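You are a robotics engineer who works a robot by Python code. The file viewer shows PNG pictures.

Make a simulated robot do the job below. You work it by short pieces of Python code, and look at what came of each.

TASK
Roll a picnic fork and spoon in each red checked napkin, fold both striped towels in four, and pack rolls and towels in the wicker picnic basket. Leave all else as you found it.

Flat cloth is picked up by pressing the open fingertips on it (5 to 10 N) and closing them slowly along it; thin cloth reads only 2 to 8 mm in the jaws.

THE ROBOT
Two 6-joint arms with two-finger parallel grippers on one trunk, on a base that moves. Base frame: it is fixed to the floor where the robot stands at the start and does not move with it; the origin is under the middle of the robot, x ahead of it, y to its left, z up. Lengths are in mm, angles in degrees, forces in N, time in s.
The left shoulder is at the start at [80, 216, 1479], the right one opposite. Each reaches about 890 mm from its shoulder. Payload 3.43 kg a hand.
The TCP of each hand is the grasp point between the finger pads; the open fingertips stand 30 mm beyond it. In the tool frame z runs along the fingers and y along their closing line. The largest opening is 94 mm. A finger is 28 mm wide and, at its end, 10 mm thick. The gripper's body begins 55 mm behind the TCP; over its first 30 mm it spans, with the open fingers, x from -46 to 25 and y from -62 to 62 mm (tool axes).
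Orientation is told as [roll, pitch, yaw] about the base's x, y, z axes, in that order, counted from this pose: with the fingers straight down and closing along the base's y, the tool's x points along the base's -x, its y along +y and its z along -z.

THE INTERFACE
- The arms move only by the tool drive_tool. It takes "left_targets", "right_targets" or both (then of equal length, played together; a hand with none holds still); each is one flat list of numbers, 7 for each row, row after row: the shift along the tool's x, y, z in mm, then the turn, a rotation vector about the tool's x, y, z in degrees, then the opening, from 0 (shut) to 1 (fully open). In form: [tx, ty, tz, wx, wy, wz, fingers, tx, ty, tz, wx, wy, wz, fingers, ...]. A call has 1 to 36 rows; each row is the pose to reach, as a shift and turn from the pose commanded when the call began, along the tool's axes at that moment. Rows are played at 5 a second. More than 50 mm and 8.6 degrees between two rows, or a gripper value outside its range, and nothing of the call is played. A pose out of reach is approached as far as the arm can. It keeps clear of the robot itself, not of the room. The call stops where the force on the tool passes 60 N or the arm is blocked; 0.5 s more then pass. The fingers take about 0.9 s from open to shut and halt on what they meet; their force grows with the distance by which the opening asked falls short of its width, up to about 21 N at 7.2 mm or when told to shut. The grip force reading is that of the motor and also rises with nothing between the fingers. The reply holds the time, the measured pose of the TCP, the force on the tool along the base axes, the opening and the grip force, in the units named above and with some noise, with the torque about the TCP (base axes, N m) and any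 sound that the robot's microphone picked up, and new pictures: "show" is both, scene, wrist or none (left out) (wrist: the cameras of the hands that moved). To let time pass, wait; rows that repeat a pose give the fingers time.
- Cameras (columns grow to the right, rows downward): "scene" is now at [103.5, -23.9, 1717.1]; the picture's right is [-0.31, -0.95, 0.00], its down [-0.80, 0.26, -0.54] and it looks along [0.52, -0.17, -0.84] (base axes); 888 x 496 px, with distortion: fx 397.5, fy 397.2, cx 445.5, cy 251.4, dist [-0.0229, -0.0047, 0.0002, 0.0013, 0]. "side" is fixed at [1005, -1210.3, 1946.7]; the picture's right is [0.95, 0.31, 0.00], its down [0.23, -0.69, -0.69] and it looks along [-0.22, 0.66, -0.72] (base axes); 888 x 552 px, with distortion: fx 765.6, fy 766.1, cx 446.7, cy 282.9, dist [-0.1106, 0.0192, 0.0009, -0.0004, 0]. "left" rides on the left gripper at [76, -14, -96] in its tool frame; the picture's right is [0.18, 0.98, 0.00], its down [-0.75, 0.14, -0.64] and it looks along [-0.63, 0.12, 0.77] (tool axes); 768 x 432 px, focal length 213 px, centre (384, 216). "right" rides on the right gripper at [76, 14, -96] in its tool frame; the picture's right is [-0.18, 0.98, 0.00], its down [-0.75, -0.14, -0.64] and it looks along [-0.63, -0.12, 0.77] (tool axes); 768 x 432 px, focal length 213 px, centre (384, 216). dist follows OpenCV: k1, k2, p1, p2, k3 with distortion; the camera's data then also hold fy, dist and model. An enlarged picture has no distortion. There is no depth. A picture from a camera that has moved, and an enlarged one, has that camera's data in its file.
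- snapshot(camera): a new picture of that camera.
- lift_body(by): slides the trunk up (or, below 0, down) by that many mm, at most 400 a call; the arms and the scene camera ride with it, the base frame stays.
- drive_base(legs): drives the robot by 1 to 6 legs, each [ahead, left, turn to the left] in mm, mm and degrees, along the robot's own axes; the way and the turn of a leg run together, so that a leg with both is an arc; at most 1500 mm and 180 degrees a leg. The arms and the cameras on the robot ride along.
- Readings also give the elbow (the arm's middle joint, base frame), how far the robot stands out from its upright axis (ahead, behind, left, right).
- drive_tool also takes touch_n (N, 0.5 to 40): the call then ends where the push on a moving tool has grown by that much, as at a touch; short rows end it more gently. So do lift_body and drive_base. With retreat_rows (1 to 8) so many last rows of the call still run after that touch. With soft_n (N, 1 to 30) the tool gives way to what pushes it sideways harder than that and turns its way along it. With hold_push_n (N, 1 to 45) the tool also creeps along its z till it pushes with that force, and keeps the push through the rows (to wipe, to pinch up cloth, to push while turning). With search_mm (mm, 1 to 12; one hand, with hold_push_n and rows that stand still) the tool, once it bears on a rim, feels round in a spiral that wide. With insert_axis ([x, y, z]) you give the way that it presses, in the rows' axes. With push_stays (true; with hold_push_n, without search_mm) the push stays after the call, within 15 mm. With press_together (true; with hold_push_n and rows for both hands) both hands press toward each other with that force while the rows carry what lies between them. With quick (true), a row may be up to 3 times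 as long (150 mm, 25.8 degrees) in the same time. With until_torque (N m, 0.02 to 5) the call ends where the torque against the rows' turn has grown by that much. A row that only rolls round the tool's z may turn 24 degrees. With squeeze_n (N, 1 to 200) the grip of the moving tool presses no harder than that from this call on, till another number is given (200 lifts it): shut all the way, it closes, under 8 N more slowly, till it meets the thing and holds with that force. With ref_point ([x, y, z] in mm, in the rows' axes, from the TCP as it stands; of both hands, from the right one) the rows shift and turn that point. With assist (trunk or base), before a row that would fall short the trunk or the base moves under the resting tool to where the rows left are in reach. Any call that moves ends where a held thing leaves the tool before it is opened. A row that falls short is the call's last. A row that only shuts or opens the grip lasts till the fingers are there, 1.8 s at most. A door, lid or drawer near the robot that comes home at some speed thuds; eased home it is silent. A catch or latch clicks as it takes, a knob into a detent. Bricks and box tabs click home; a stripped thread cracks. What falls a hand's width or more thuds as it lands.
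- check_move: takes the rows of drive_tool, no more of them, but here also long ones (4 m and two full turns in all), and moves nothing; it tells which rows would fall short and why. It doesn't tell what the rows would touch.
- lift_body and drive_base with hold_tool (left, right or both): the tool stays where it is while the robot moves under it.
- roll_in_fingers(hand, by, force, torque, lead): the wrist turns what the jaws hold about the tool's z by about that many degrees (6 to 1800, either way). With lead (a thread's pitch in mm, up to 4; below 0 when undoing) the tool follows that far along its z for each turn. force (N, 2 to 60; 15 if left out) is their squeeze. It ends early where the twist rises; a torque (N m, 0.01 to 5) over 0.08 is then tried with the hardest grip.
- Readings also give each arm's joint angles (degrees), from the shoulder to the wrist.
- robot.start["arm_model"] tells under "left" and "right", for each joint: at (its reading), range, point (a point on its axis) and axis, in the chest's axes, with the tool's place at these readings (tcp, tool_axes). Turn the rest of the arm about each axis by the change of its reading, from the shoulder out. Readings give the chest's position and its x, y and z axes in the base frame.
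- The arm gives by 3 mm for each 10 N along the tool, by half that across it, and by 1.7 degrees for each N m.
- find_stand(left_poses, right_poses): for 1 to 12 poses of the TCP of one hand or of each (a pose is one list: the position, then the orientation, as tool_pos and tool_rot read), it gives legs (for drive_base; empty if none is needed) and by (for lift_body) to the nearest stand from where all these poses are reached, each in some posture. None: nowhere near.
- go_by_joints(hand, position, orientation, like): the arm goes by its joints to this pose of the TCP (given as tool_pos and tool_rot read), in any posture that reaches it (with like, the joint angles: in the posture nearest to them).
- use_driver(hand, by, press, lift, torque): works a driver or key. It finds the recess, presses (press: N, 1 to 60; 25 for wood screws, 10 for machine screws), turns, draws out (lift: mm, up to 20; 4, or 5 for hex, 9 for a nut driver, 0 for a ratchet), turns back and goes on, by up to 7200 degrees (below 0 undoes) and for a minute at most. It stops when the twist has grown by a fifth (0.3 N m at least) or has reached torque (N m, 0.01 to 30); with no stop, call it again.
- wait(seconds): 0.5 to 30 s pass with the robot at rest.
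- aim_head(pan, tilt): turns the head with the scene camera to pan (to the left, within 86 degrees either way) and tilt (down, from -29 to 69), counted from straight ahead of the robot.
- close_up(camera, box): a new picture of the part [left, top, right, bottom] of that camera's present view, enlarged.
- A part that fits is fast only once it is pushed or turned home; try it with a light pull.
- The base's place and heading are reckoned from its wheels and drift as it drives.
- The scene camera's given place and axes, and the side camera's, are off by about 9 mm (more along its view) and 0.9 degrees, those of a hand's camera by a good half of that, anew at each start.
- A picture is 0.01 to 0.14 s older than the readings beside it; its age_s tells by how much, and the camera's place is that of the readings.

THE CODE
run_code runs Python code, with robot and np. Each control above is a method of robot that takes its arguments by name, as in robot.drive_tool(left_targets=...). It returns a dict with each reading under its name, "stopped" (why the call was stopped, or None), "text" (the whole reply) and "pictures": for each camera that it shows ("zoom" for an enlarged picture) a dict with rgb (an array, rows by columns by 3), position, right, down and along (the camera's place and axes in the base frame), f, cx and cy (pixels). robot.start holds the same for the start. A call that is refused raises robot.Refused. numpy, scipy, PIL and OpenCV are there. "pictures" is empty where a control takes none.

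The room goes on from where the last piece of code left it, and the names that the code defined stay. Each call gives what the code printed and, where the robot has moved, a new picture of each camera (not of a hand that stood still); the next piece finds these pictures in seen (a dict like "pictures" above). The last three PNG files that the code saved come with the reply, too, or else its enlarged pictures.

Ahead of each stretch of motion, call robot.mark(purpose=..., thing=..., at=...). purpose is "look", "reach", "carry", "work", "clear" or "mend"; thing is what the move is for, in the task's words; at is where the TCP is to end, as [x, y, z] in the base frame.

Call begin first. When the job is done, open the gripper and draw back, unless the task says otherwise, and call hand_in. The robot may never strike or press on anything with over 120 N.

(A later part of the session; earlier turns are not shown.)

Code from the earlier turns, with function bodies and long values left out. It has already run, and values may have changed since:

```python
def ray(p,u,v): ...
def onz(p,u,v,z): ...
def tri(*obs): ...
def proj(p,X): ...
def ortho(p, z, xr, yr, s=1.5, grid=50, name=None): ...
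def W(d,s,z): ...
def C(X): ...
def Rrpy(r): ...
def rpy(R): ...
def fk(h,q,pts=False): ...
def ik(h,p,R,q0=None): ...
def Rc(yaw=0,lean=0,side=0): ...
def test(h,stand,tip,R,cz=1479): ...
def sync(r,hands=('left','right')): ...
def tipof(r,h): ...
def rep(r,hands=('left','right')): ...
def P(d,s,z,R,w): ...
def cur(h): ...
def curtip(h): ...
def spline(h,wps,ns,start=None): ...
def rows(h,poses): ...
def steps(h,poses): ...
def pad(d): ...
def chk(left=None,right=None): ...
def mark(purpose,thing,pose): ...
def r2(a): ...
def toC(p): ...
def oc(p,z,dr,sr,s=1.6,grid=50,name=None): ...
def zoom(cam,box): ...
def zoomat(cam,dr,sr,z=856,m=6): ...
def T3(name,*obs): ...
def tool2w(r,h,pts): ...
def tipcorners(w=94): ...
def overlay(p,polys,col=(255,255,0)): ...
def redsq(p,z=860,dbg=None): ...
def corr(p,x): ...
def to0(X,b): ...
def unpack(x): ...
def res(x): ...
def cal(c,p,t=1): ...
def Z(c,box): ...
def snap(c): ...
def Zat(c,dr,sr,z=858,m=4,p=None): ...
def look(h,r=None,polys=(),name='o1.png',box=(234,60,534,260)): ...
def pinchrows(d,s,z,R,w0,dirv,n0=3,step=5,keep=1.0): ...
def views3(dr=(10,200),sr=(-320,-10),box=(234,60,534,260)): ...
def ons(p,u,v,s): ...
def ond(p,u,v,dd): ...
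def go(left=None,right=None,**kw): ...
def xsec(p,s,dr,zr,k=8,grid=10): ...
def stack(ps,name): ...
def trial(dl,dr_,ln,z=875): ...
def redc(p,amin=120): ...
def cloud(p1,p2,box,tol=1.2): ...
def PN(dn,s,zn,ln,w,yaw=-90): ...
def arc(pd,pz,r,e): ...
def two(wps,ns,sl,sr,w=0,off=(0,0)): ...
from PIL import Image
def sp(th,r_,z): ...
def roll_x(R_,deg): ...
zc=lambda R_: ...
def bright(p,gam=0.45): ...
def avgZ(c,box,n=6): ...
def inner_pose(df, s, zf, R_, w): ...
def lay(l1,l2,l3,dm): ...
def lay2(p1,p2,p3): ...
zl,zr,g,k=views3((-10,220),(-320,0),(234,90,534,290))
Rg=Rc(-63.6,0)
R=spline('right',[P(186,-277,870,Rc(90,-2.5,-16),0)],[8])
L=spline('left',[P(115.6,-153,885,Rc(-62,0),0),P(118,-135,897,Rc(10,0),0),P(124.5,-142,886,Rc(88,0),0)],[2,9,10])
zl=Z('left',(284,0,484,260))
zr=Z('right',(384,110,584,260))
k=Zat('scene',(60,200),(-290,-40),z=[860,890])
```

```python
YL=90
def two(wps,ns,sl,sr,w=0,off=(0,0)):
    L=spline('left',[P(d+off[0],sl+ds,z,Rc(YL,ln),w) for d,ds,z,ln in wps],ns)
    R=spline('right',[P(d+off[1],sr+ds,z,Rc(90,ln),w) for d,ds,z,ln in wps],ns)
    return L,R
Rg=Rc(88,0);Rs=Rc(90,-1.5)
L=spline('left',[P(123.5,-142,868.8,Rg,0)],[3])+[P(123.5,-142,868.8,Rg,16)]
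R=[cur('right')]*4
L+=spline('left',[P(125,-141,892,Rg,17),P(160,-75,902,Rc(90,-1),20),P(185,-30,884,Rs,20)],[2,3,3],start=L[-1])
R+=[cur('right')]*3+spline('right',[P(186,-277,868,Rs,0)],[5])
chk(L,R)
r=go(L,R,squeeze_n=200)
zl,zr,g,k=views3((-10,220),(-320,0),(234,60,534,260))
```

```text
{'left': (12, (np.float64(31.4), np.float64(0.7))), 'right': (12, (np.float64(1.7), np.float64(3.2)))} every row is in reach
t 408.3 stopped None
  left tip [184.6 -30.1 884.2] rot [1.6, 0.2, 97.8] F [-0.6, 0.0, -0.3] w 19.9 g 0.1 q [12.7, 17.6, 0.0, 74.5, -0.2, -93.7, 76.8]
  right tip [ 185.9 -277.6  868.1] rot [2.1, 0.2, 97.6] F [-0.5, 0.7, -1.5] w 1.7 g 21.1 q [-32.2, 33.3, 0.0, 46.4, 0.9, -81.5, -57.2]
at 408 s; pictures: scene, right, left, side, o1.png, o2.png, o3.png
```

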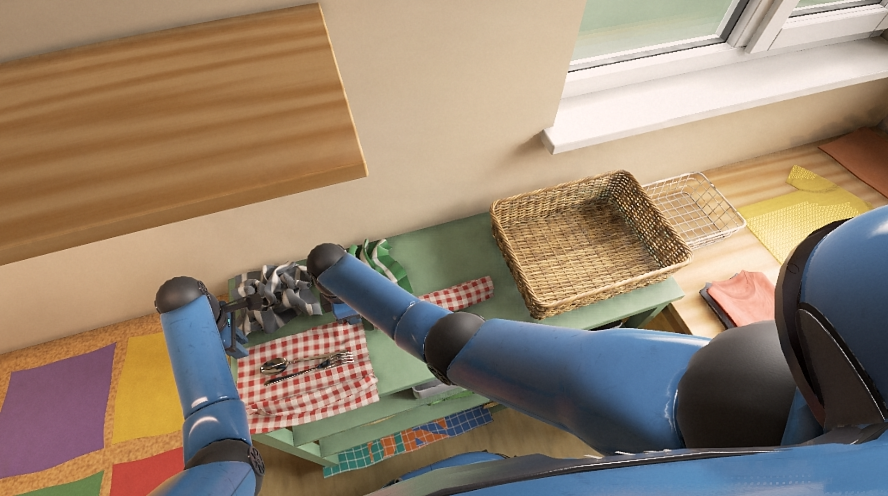

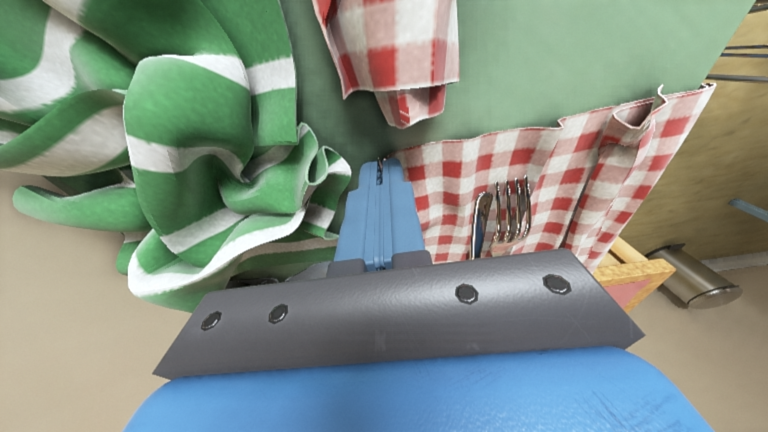

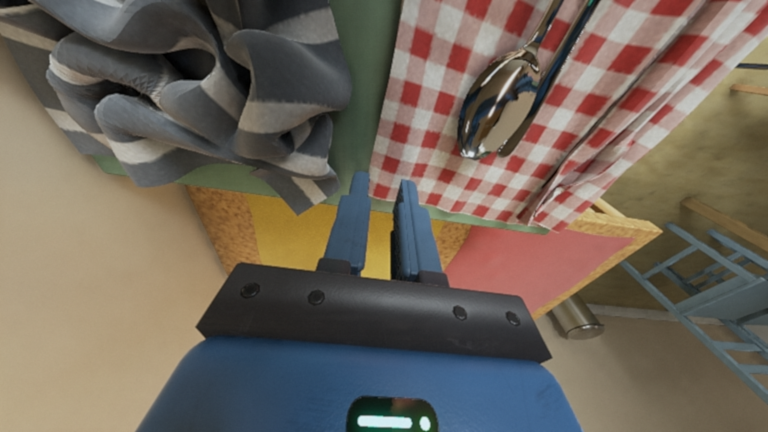

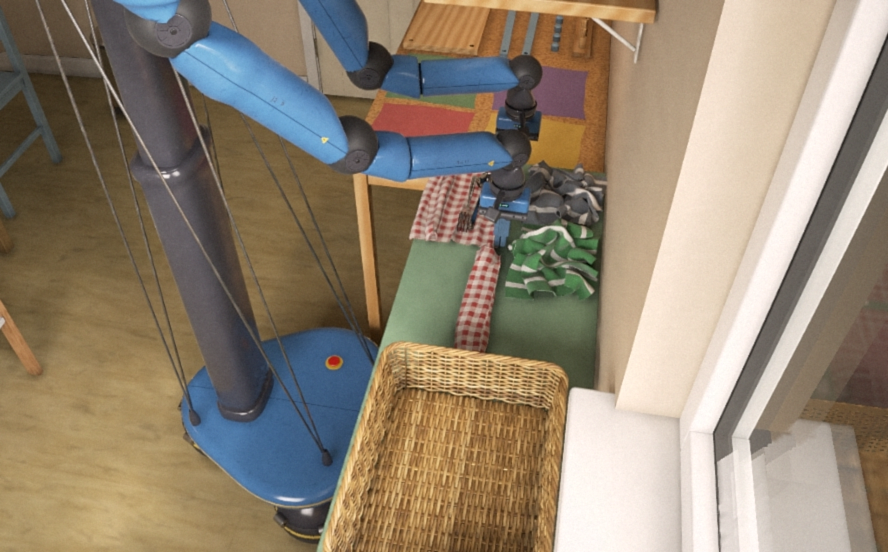

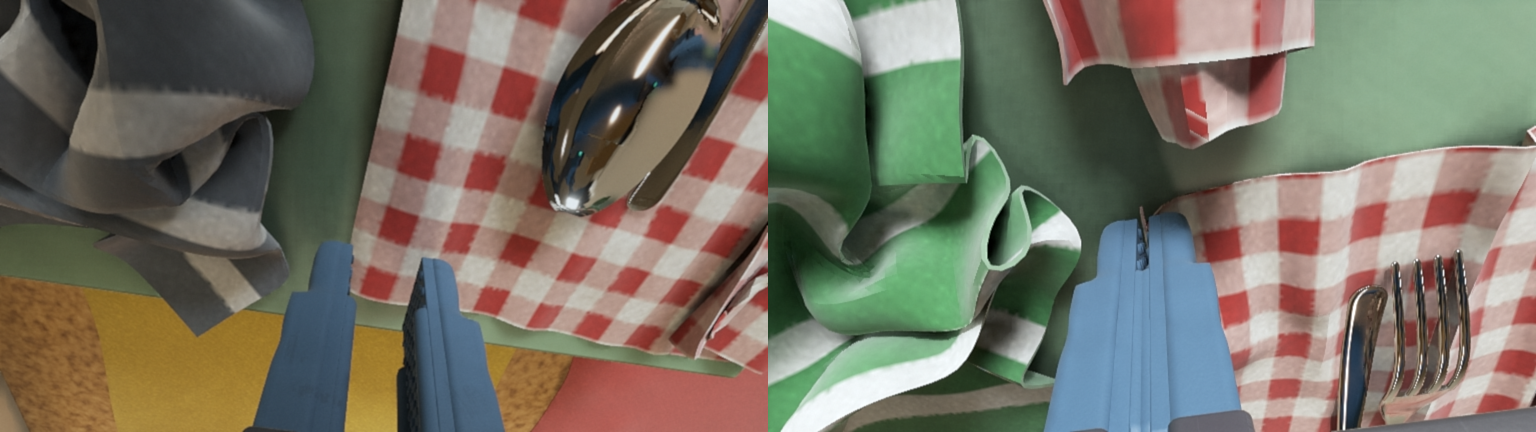

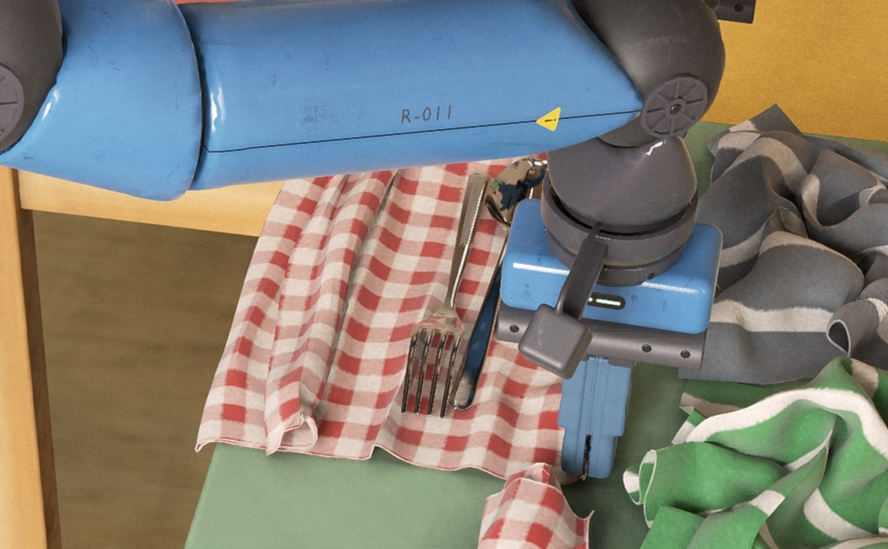

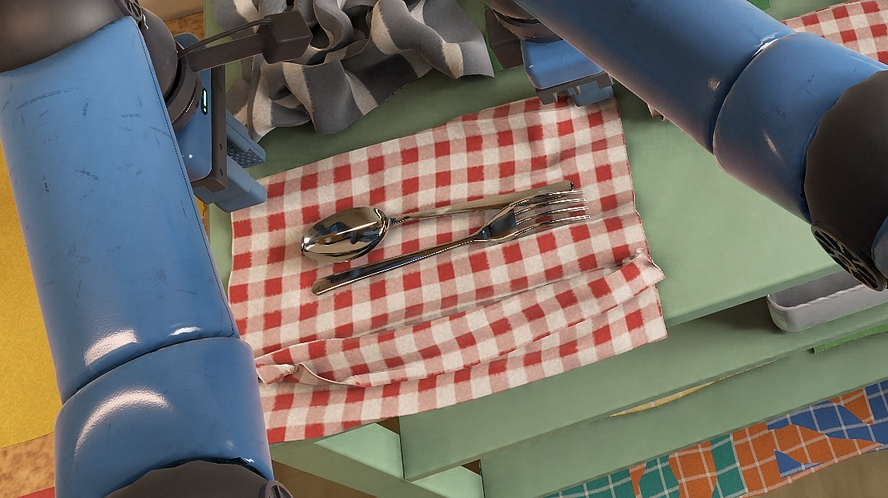

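```python
print('edge',[C(onz(zl,u,v,861)).round(1) for u,v in [(352,294),(357,240),(368,170),(400,5)]])
print('left edge',[C(onz(zl,u,v,861)).round(1) for u,v in [(500,315),(600,340),(660,352)]])
T3('bowl tip',(k,302,250),(zl,562,210))
T3('fork end',(k,313,291),(zl,635,207))
T3('bowl far rim',(k,345,210),(zl,549,110))
T3('spoon end',(k,574,184),(zr,1372-768,287))
T3('tine near',(k,590,217),(zr,1459-768,251))
m=oc(k,864,(-20,220),(-320,10),2.6,50);Image.fromarray(m).save('o1.png')
```

```text
edge [array([191.5,  -9. , 861. ]), array([193.2, -32.3, 861. ]), array([193.5, -57.6, 861. ]), array([ 192.6, -101.7,  861. ])]
left edge [array([131.1,  -9.5, 861. ]), array([ 84.3,  -4.4, 861. ]), array([ 54.8,  -2.7, 861. ])]
bowl tip [127.8 -58.8 864.4] [1.1, 1.1]
fork end [ 99.  -61.7 856.8] [1.1, 1.1]
bowl far rim [146.5 -89.1 866.7] [2.9, 2.9]
spoon end [ 117.8 -250.4  862.3] [1.5, 1.5]
tine near [  90.8 -256.6  859.9] [1.5, 1.5]
at 408 s; pictures: o1.png
```

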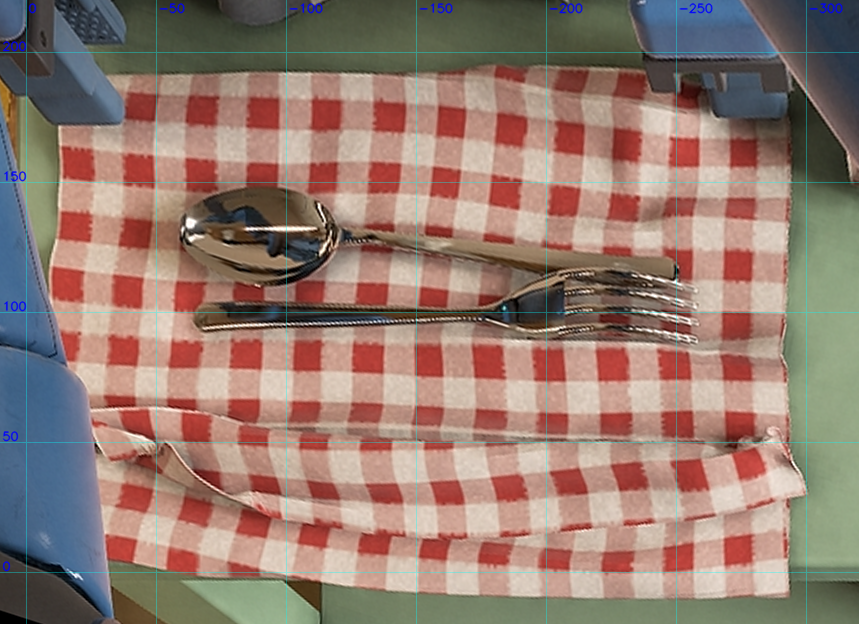

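```python
Rs=Rc(90,-1.5)
L=spline('left',[P(186.3,-26,864,Rs,20)],[2])
mark('reach','red checked napkin 1: inner left corner',L[-1])
r=go(L)
r=go(pinchrows(186.3,-26,863.5,Rs,20,(-1,0),n0=4,step=4),hold_push_n=6)
zl=Z('left',(304,110,464,230));Image.fromarray(zl['rgb']).save('o1.png')
```

```text
t 409.2 stopped None
  left tip [186.5 -26.6 864.6] rot [1.6, 0.2, 97.8] F [-1.6, -0.4, -0.4] w 19.9 g 0.1 q [13.0, 18.4, 0.0, 69.8, -0.2, -89.8, 76.5]
t 411.7 stopped None
  left tip [179.9 -26.7 861.4] rot [1.6, 0.0, 97.8] F [2.5, 0.3, 5.9] w 2.7 g 2.1 q [13.2, 17.4, 0.0, 70.6, -0.4, -89.6, 76.3]
at 412 s; pictures: scene, left, side, o1.png
```

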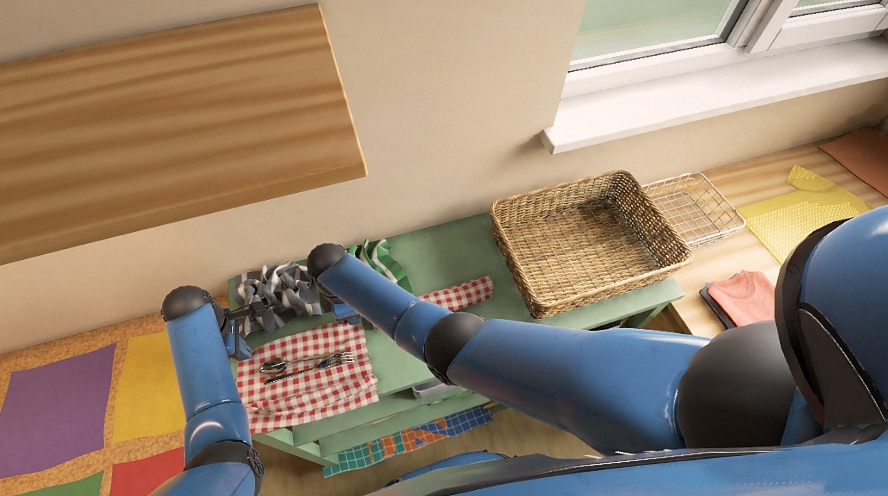

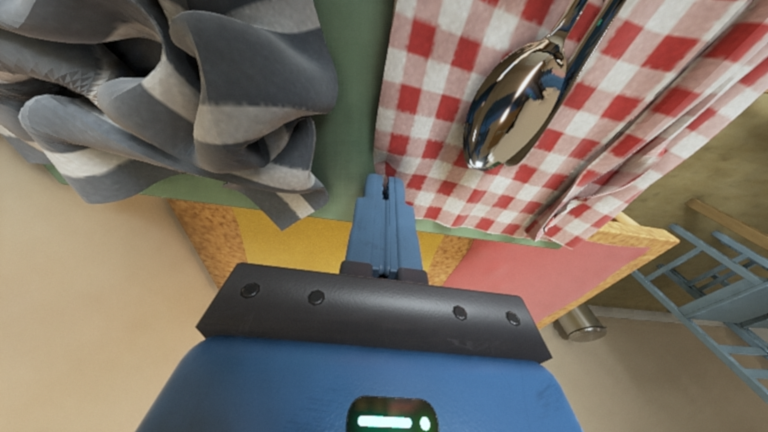

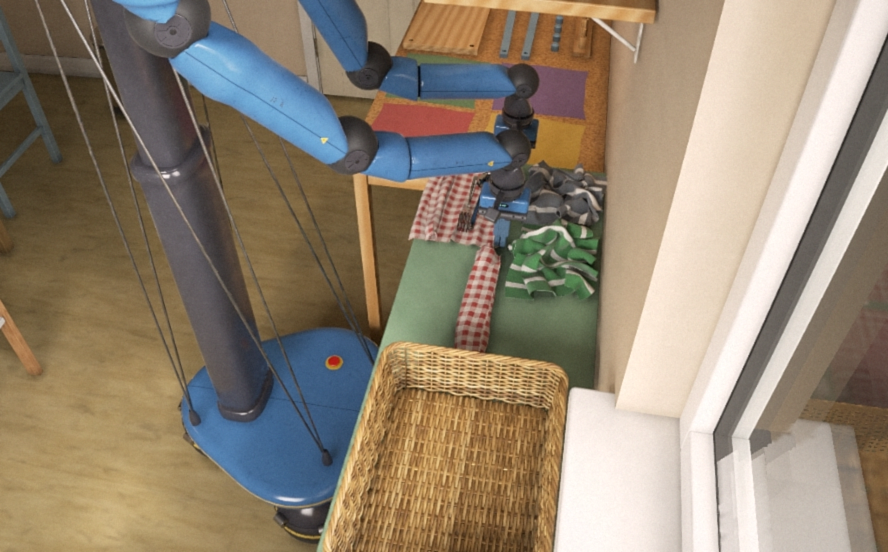

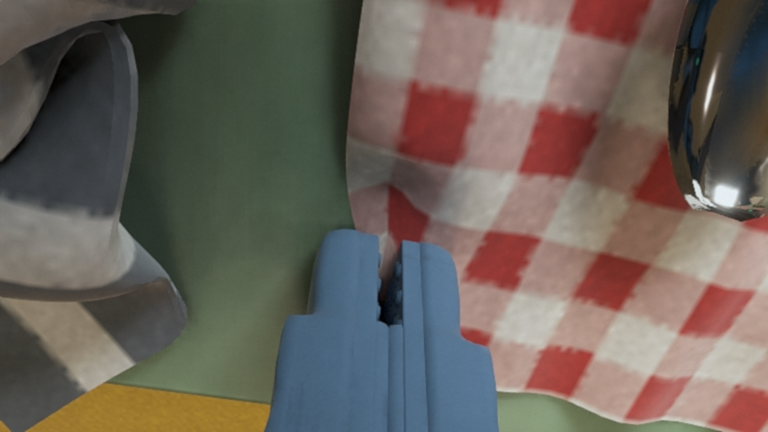

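```python
L=spline('left',[P(178,-26,874,Rc(90,0),0),P(163,-26,897,Rc(90,7),0),P(133,-26,904,Rc(90,17),0),P(105,-26,890,Rc(90,25),0),P(93,-26,876,Rc(90,28),0)],[2,2,3,3,2])
R=spline('right',[P(183,-277,877,Rc(90,0),0),P(165,-277,902,Rc(90,7),0),P(131,-277,909,Rc(90,17),0),P(100,-277,893,Rc(90,25),0),P(86,-277,876,Rc(90,28),0)],[2,2,3,3,2])
chk(L,R)
mark('work','red checked napkin 1: roll, first turn over the cutlery',L[-1])
r=go(L,R)
zl,zr,g,k=views3((-10,220),(-320,0),(184,20,584,260))
```

```text
{'left': (12, (np.float64(15.1), np.float64(3.5))), 'right': (12, (np.float64(17.3), np.float64(3.5)))} every row is in reach
t 414.5 stopped None
  left tip [ 93.1 -25.9 877.7] rot [-27.9, 0.2, 98.1] F [-0.9, -0.3, -0.9] w 0.0 g 17.0 q [23.7, -13.9, 0.0, 104.7, 12.2, -65.4, 63.6]
  right tip [  85.2 -277.9  876.4] rot [-27.6, 0.1, 97.6] F [-0.1, -0.5, 0.1] w 1.7 g 21.2 q [-50.6, 2.6, 0.0, 88.0, -22.1, -73.8, -35.7]
at 415 s; pictures: scene, right, left, side, o1.png, o2.png, o3.png
```

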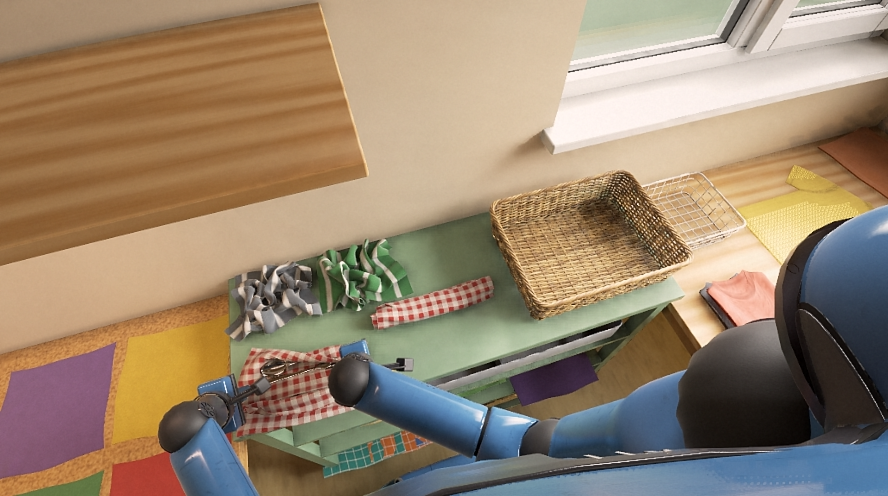

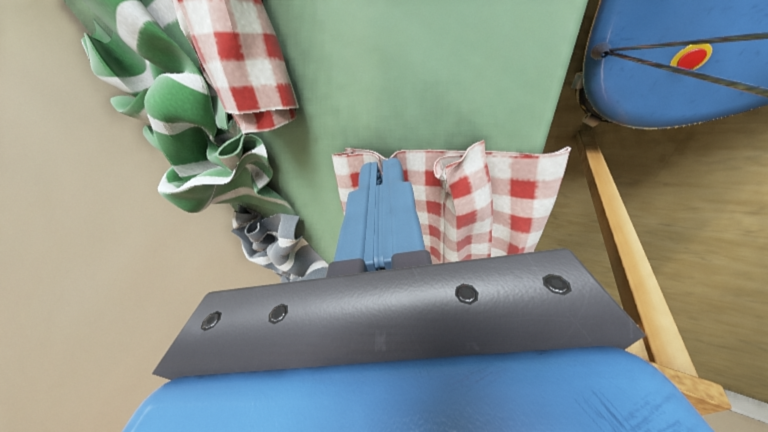

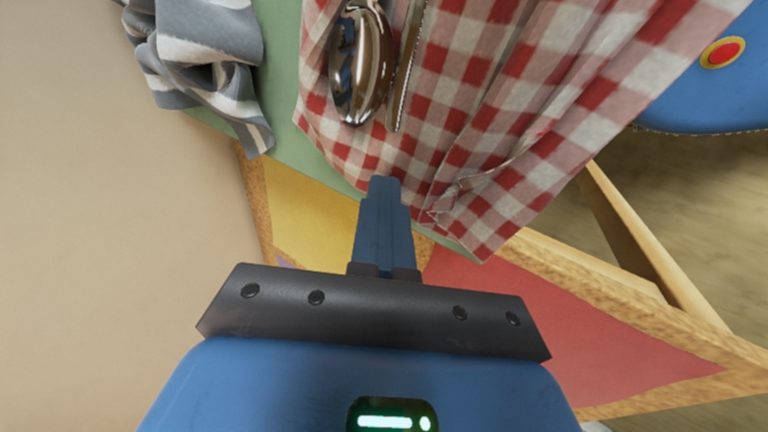

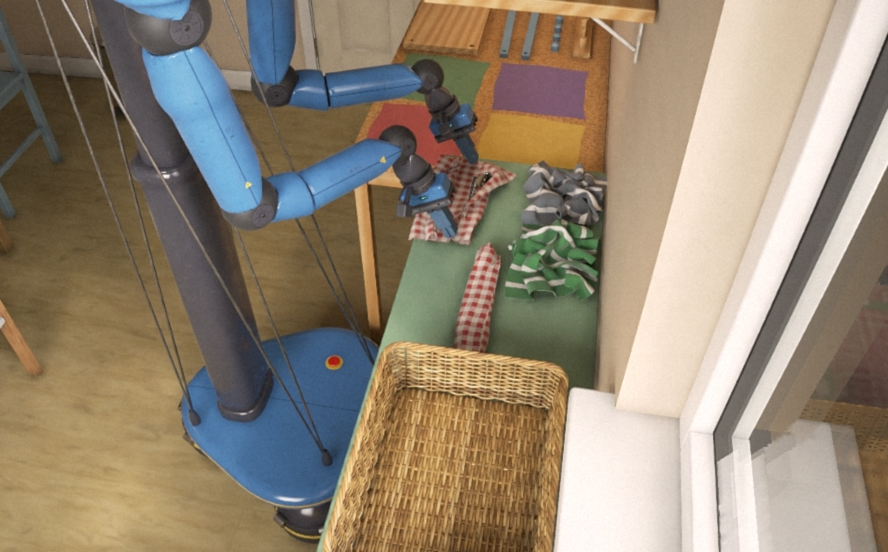

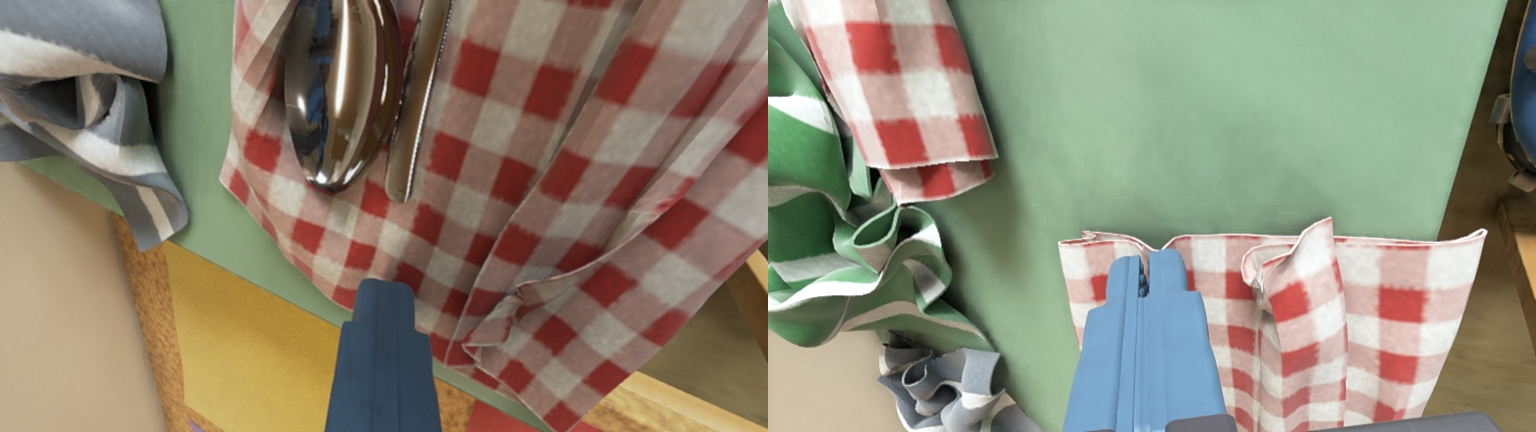

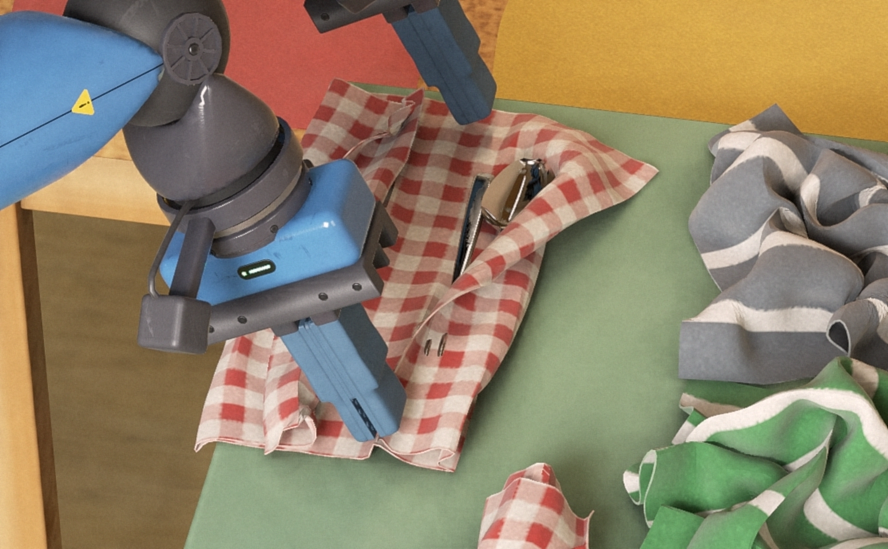

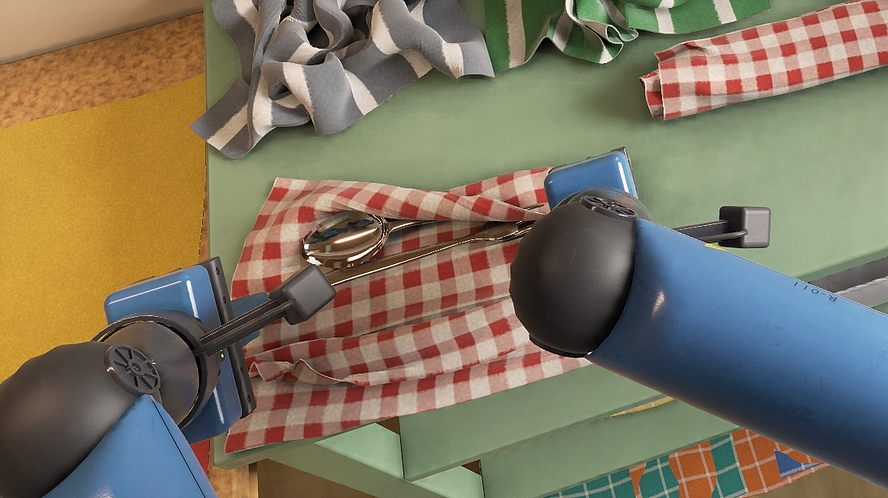

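```python
T3('corner',(g,659,170),(k,276,178),(zl,220,179))
T3('edge2',(g,560,228),(k,385,184))
zz=Zat('side',(90,200),(-130,-10),z=[860,890]);Image.fromarray(zz['rgb']).save('o1.png')
kk=Zat('scene',(90,200),(-130,-10),z=[860,890]);Image.fromarray(kk['rgb']).save('o2.png')
z3=Zat('side',(80,130),(-270,-190),z=[860,880]);Image.fromarray(z3['rgb']).save('o3.png')
```

```text
corner [192.  -41.9 859.4] [0.8, 1.8, 1.9]
edge2 [ 150.5 -125.5  880.4] [0.6, 0.6]
at 415 s; pictures: o1.png, o2.png, o3.png
```

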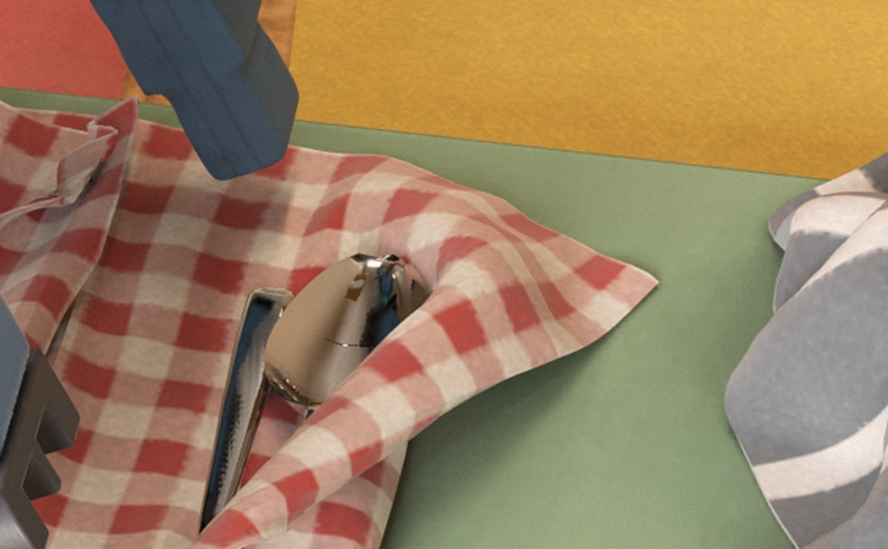

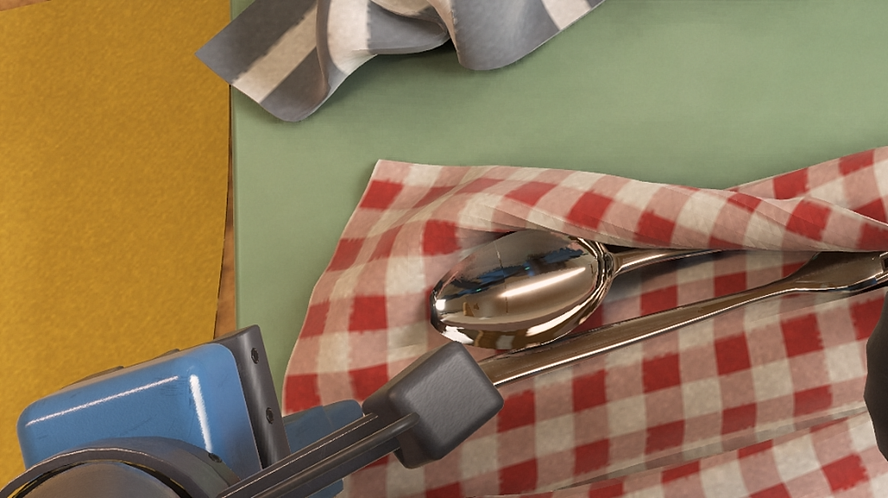

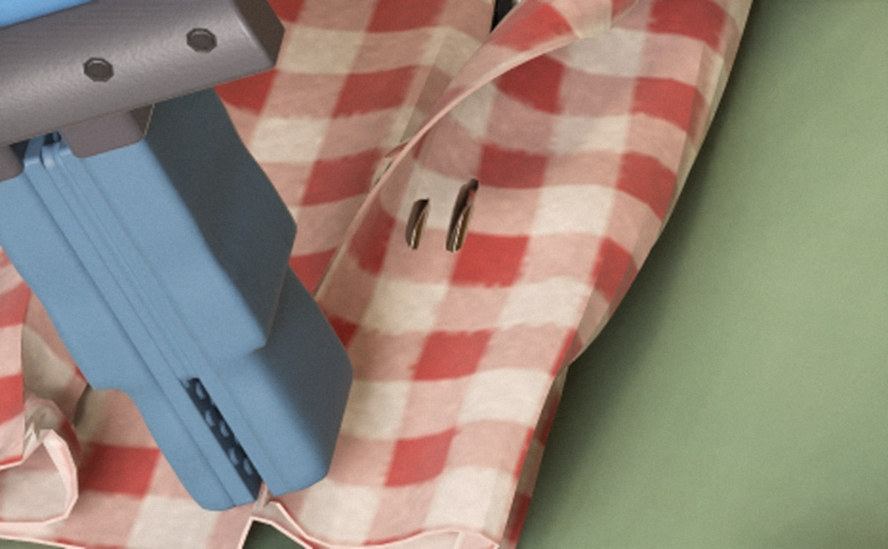

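```python
Rs=Rc(70,-3)
L=spline('left',[P(115,-30,897,Rc(86,20),12),P(160,-46,902,Rc(75,4),22),P(179,-54,886,Rs,22)],[2,3,2])
chk(L)
mark('mend','red checked napkin 1: take the slipped left corner again',P(179,-54,862,Rs,22))
r=go(L)
zl=Z('left',(284,90,484,250));Image.fromarray(zl['rgb']).save('o1.png')
```

```text
{'left': (7, (np.float64(20.1), np.float64(6.5)))} every row is in reach
t 416.7 stopped None
  left tip [179.  -53.8 885.9] rot [3.2, 1.1, 77.9] F [0.0, -0.2, -1.0] w 22.0 g 0.1 q [9.6, 16.8, 0.0, 75.9, -0.7, -96.0, 59.9]
at 417 s; pictures: scene, left, side, o1.png
```

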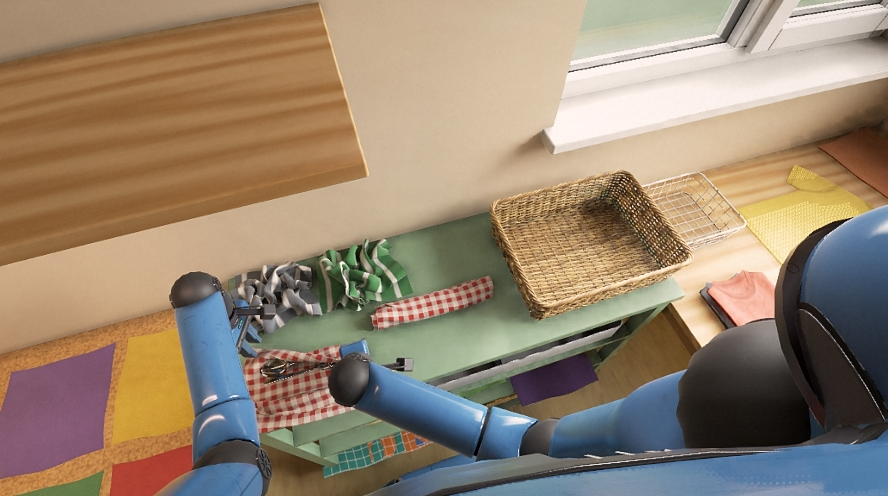

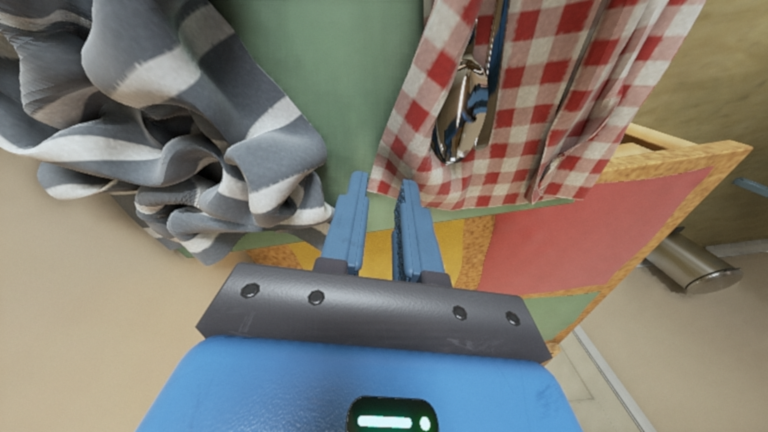

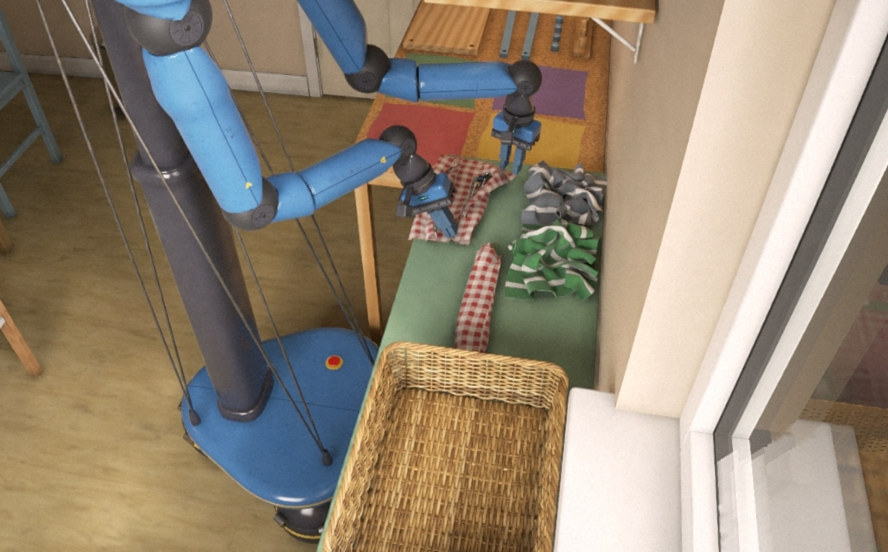

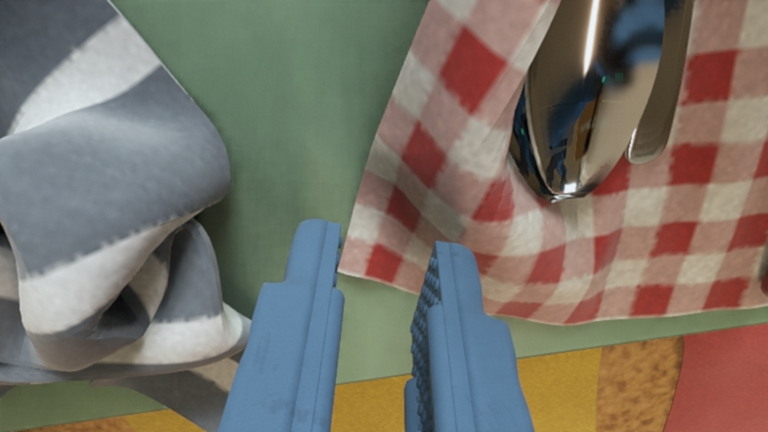

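```python
T3('corner',(zl,338,270),(zz,659,283),(kk,379,160))
for u,v in [(338,270),(350,215),(365,165),(385,110)]: print([C(onz(zl,u,v,z)).round(1) for z in (861,868)])
```

```text
corner [192.3 -41.6 857.6] [1.3, 0.3, 1.5]
[array([192.4, -42.3, 861. ]), array([191.4, -46.6, 868. ])]
[array([185.2, -59.8, 861. ]), array([184.6, -63.3, 868. ])]
[array([178.4, -73.6, 861. ]), array([178.1, -76.4, 868. ])]
[array([170.9, -86.9, 861. ]), array([170.9, -89.2, 868. ])]
at 417 s; pictures: none, as the robot has not moved
```

```python
Rs=Rc(67,-3)
L=spline('left',[P(179.8,-52.4,864,Rs,24)],[2])
r=go(L,squeeze_n=200)
r=go(pinchrows(179.8,-52.4,863.5,Rs,24,(-0.92,0.39),n0=4,step=4)+[P(179.8-8.3,-52.4+3.5,863.5,Rs,0)],hold_push_n=6)
zl=Z('left',(304,110,464,230));Image.fromarray(zl['rgb']).save('o1.png')
zz=Zat('side',(90,200),(-130,-10),z=[860,890]);Image.fromarray(zz['rgb']).save('o2.png')
```

```text
t 417.6 stopped None
  left tip [179.1 -52.4 864.5] rot [3.2, 1.4, 75.1] F [0.3, 0.2, -0.7] w 25.0 g 0.2 q [9.9, 17.6, 0.0, 70.9, -0.6, -91.9, 56.9]
t 420.4 stopped None
  left tip [173.6 -49.2 861.1] rot [2.6, 1.1, 75.0] F [1.7, -1.4, 6.9] w 2.1 g 21.1 q [10.5, 16.3, 0.0, 72.0, -0.5, -91.1, 56.2]
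at 420 s; pictures: scene, left, side, o1.png, o2.png
```

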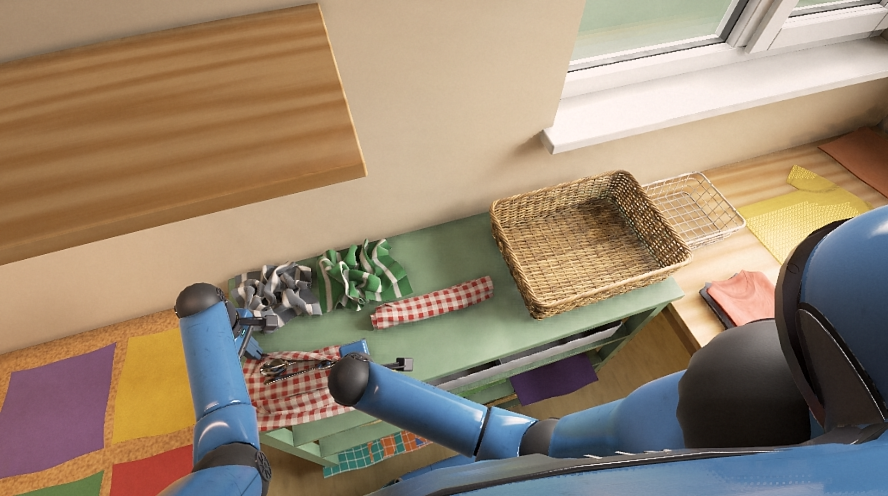

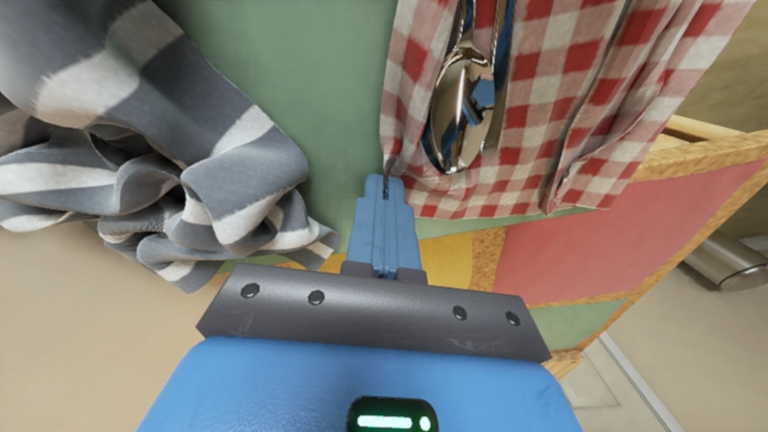

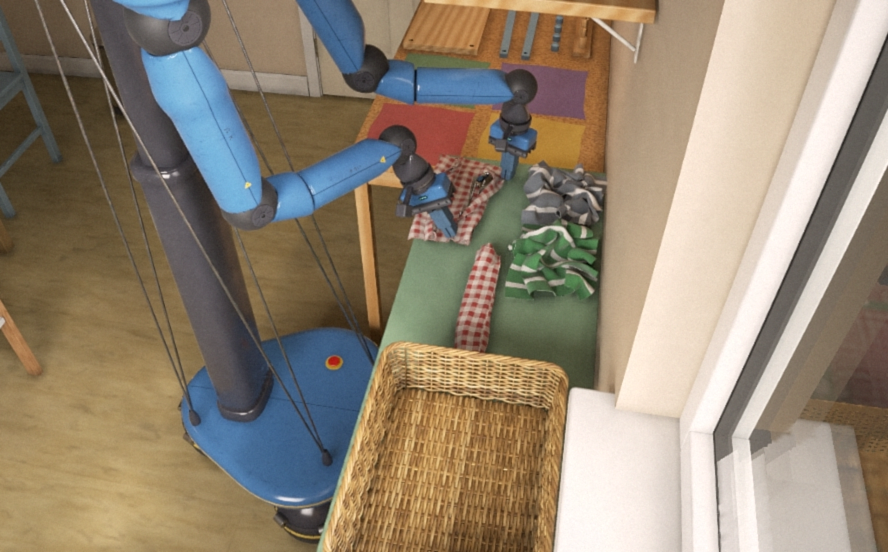

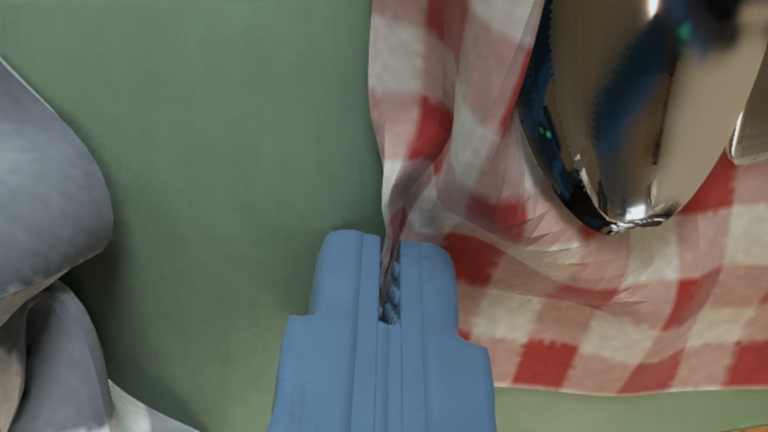

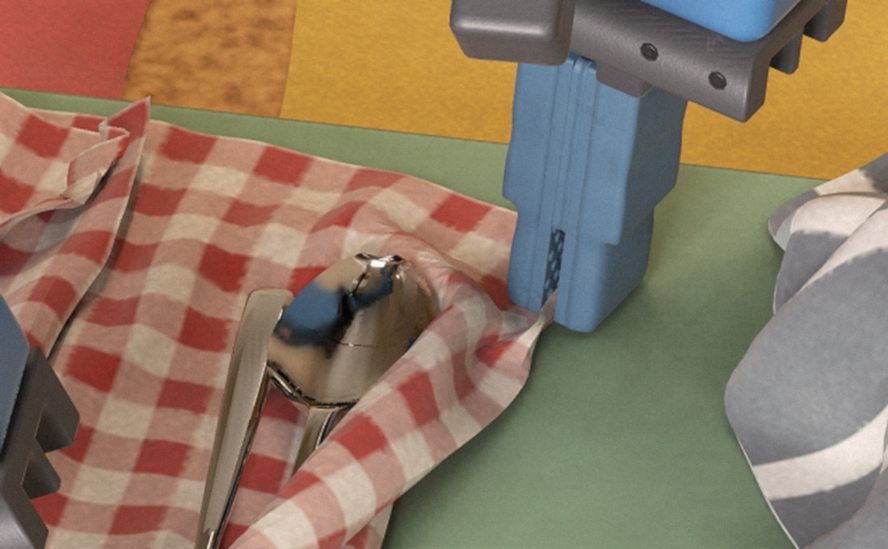

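```python
L=spline('left',[P(174,-46,874,Rc(70,0),0),P(161,-39,895,Rc(78,7),0),P(133,-31,902,Rc(86,16),0),P(108,-26.5,890,Rc(90,23),0),P(97,-25.5,877,Rc(90,26),0)],[2,2,3,3,2])
R=spline('right',[P(96,-277,890,Rc(90,26),0),P(91,-277,878,Rc(90,26),0)],[7,5])
chk(L,R)
mark('work','red checked napkin 1: roll, first turn over the cutlery',L[-1])
r=go(L,R)
zl,zr,g,k=views3((-10,220),(-320,0),(184,20,584,260))
```

```text
{'left': (12, (np.float64(14.2), np.float64(5.3))), 'right': (12, (np.float64(5.0), np.float64(0.3)))} every row is in reach
t 423.3 stopped None
  left tip [ 94.9 -25.9 878.7] rot [-25.5, 0.2, 97.6] F [0.5, -1.1, -0.3] w 2.0 g 21.7 q [22.9, -12.4, 0.0, 104.4, 10.8, -68.8, 64.6]
  right tip [  90.9 -277.1  879. ] rot [-25.8, 0.3, 97.7] F [0.4, -1.1, -0.3] w 1.7 g 21.1 q [-49.3, 3.9, 0.0, 87.5, -20.3, -75.2, -37.8]
at 423 s; pictures: scene, right, left, side, o1.png, o2.png, o3.png
```

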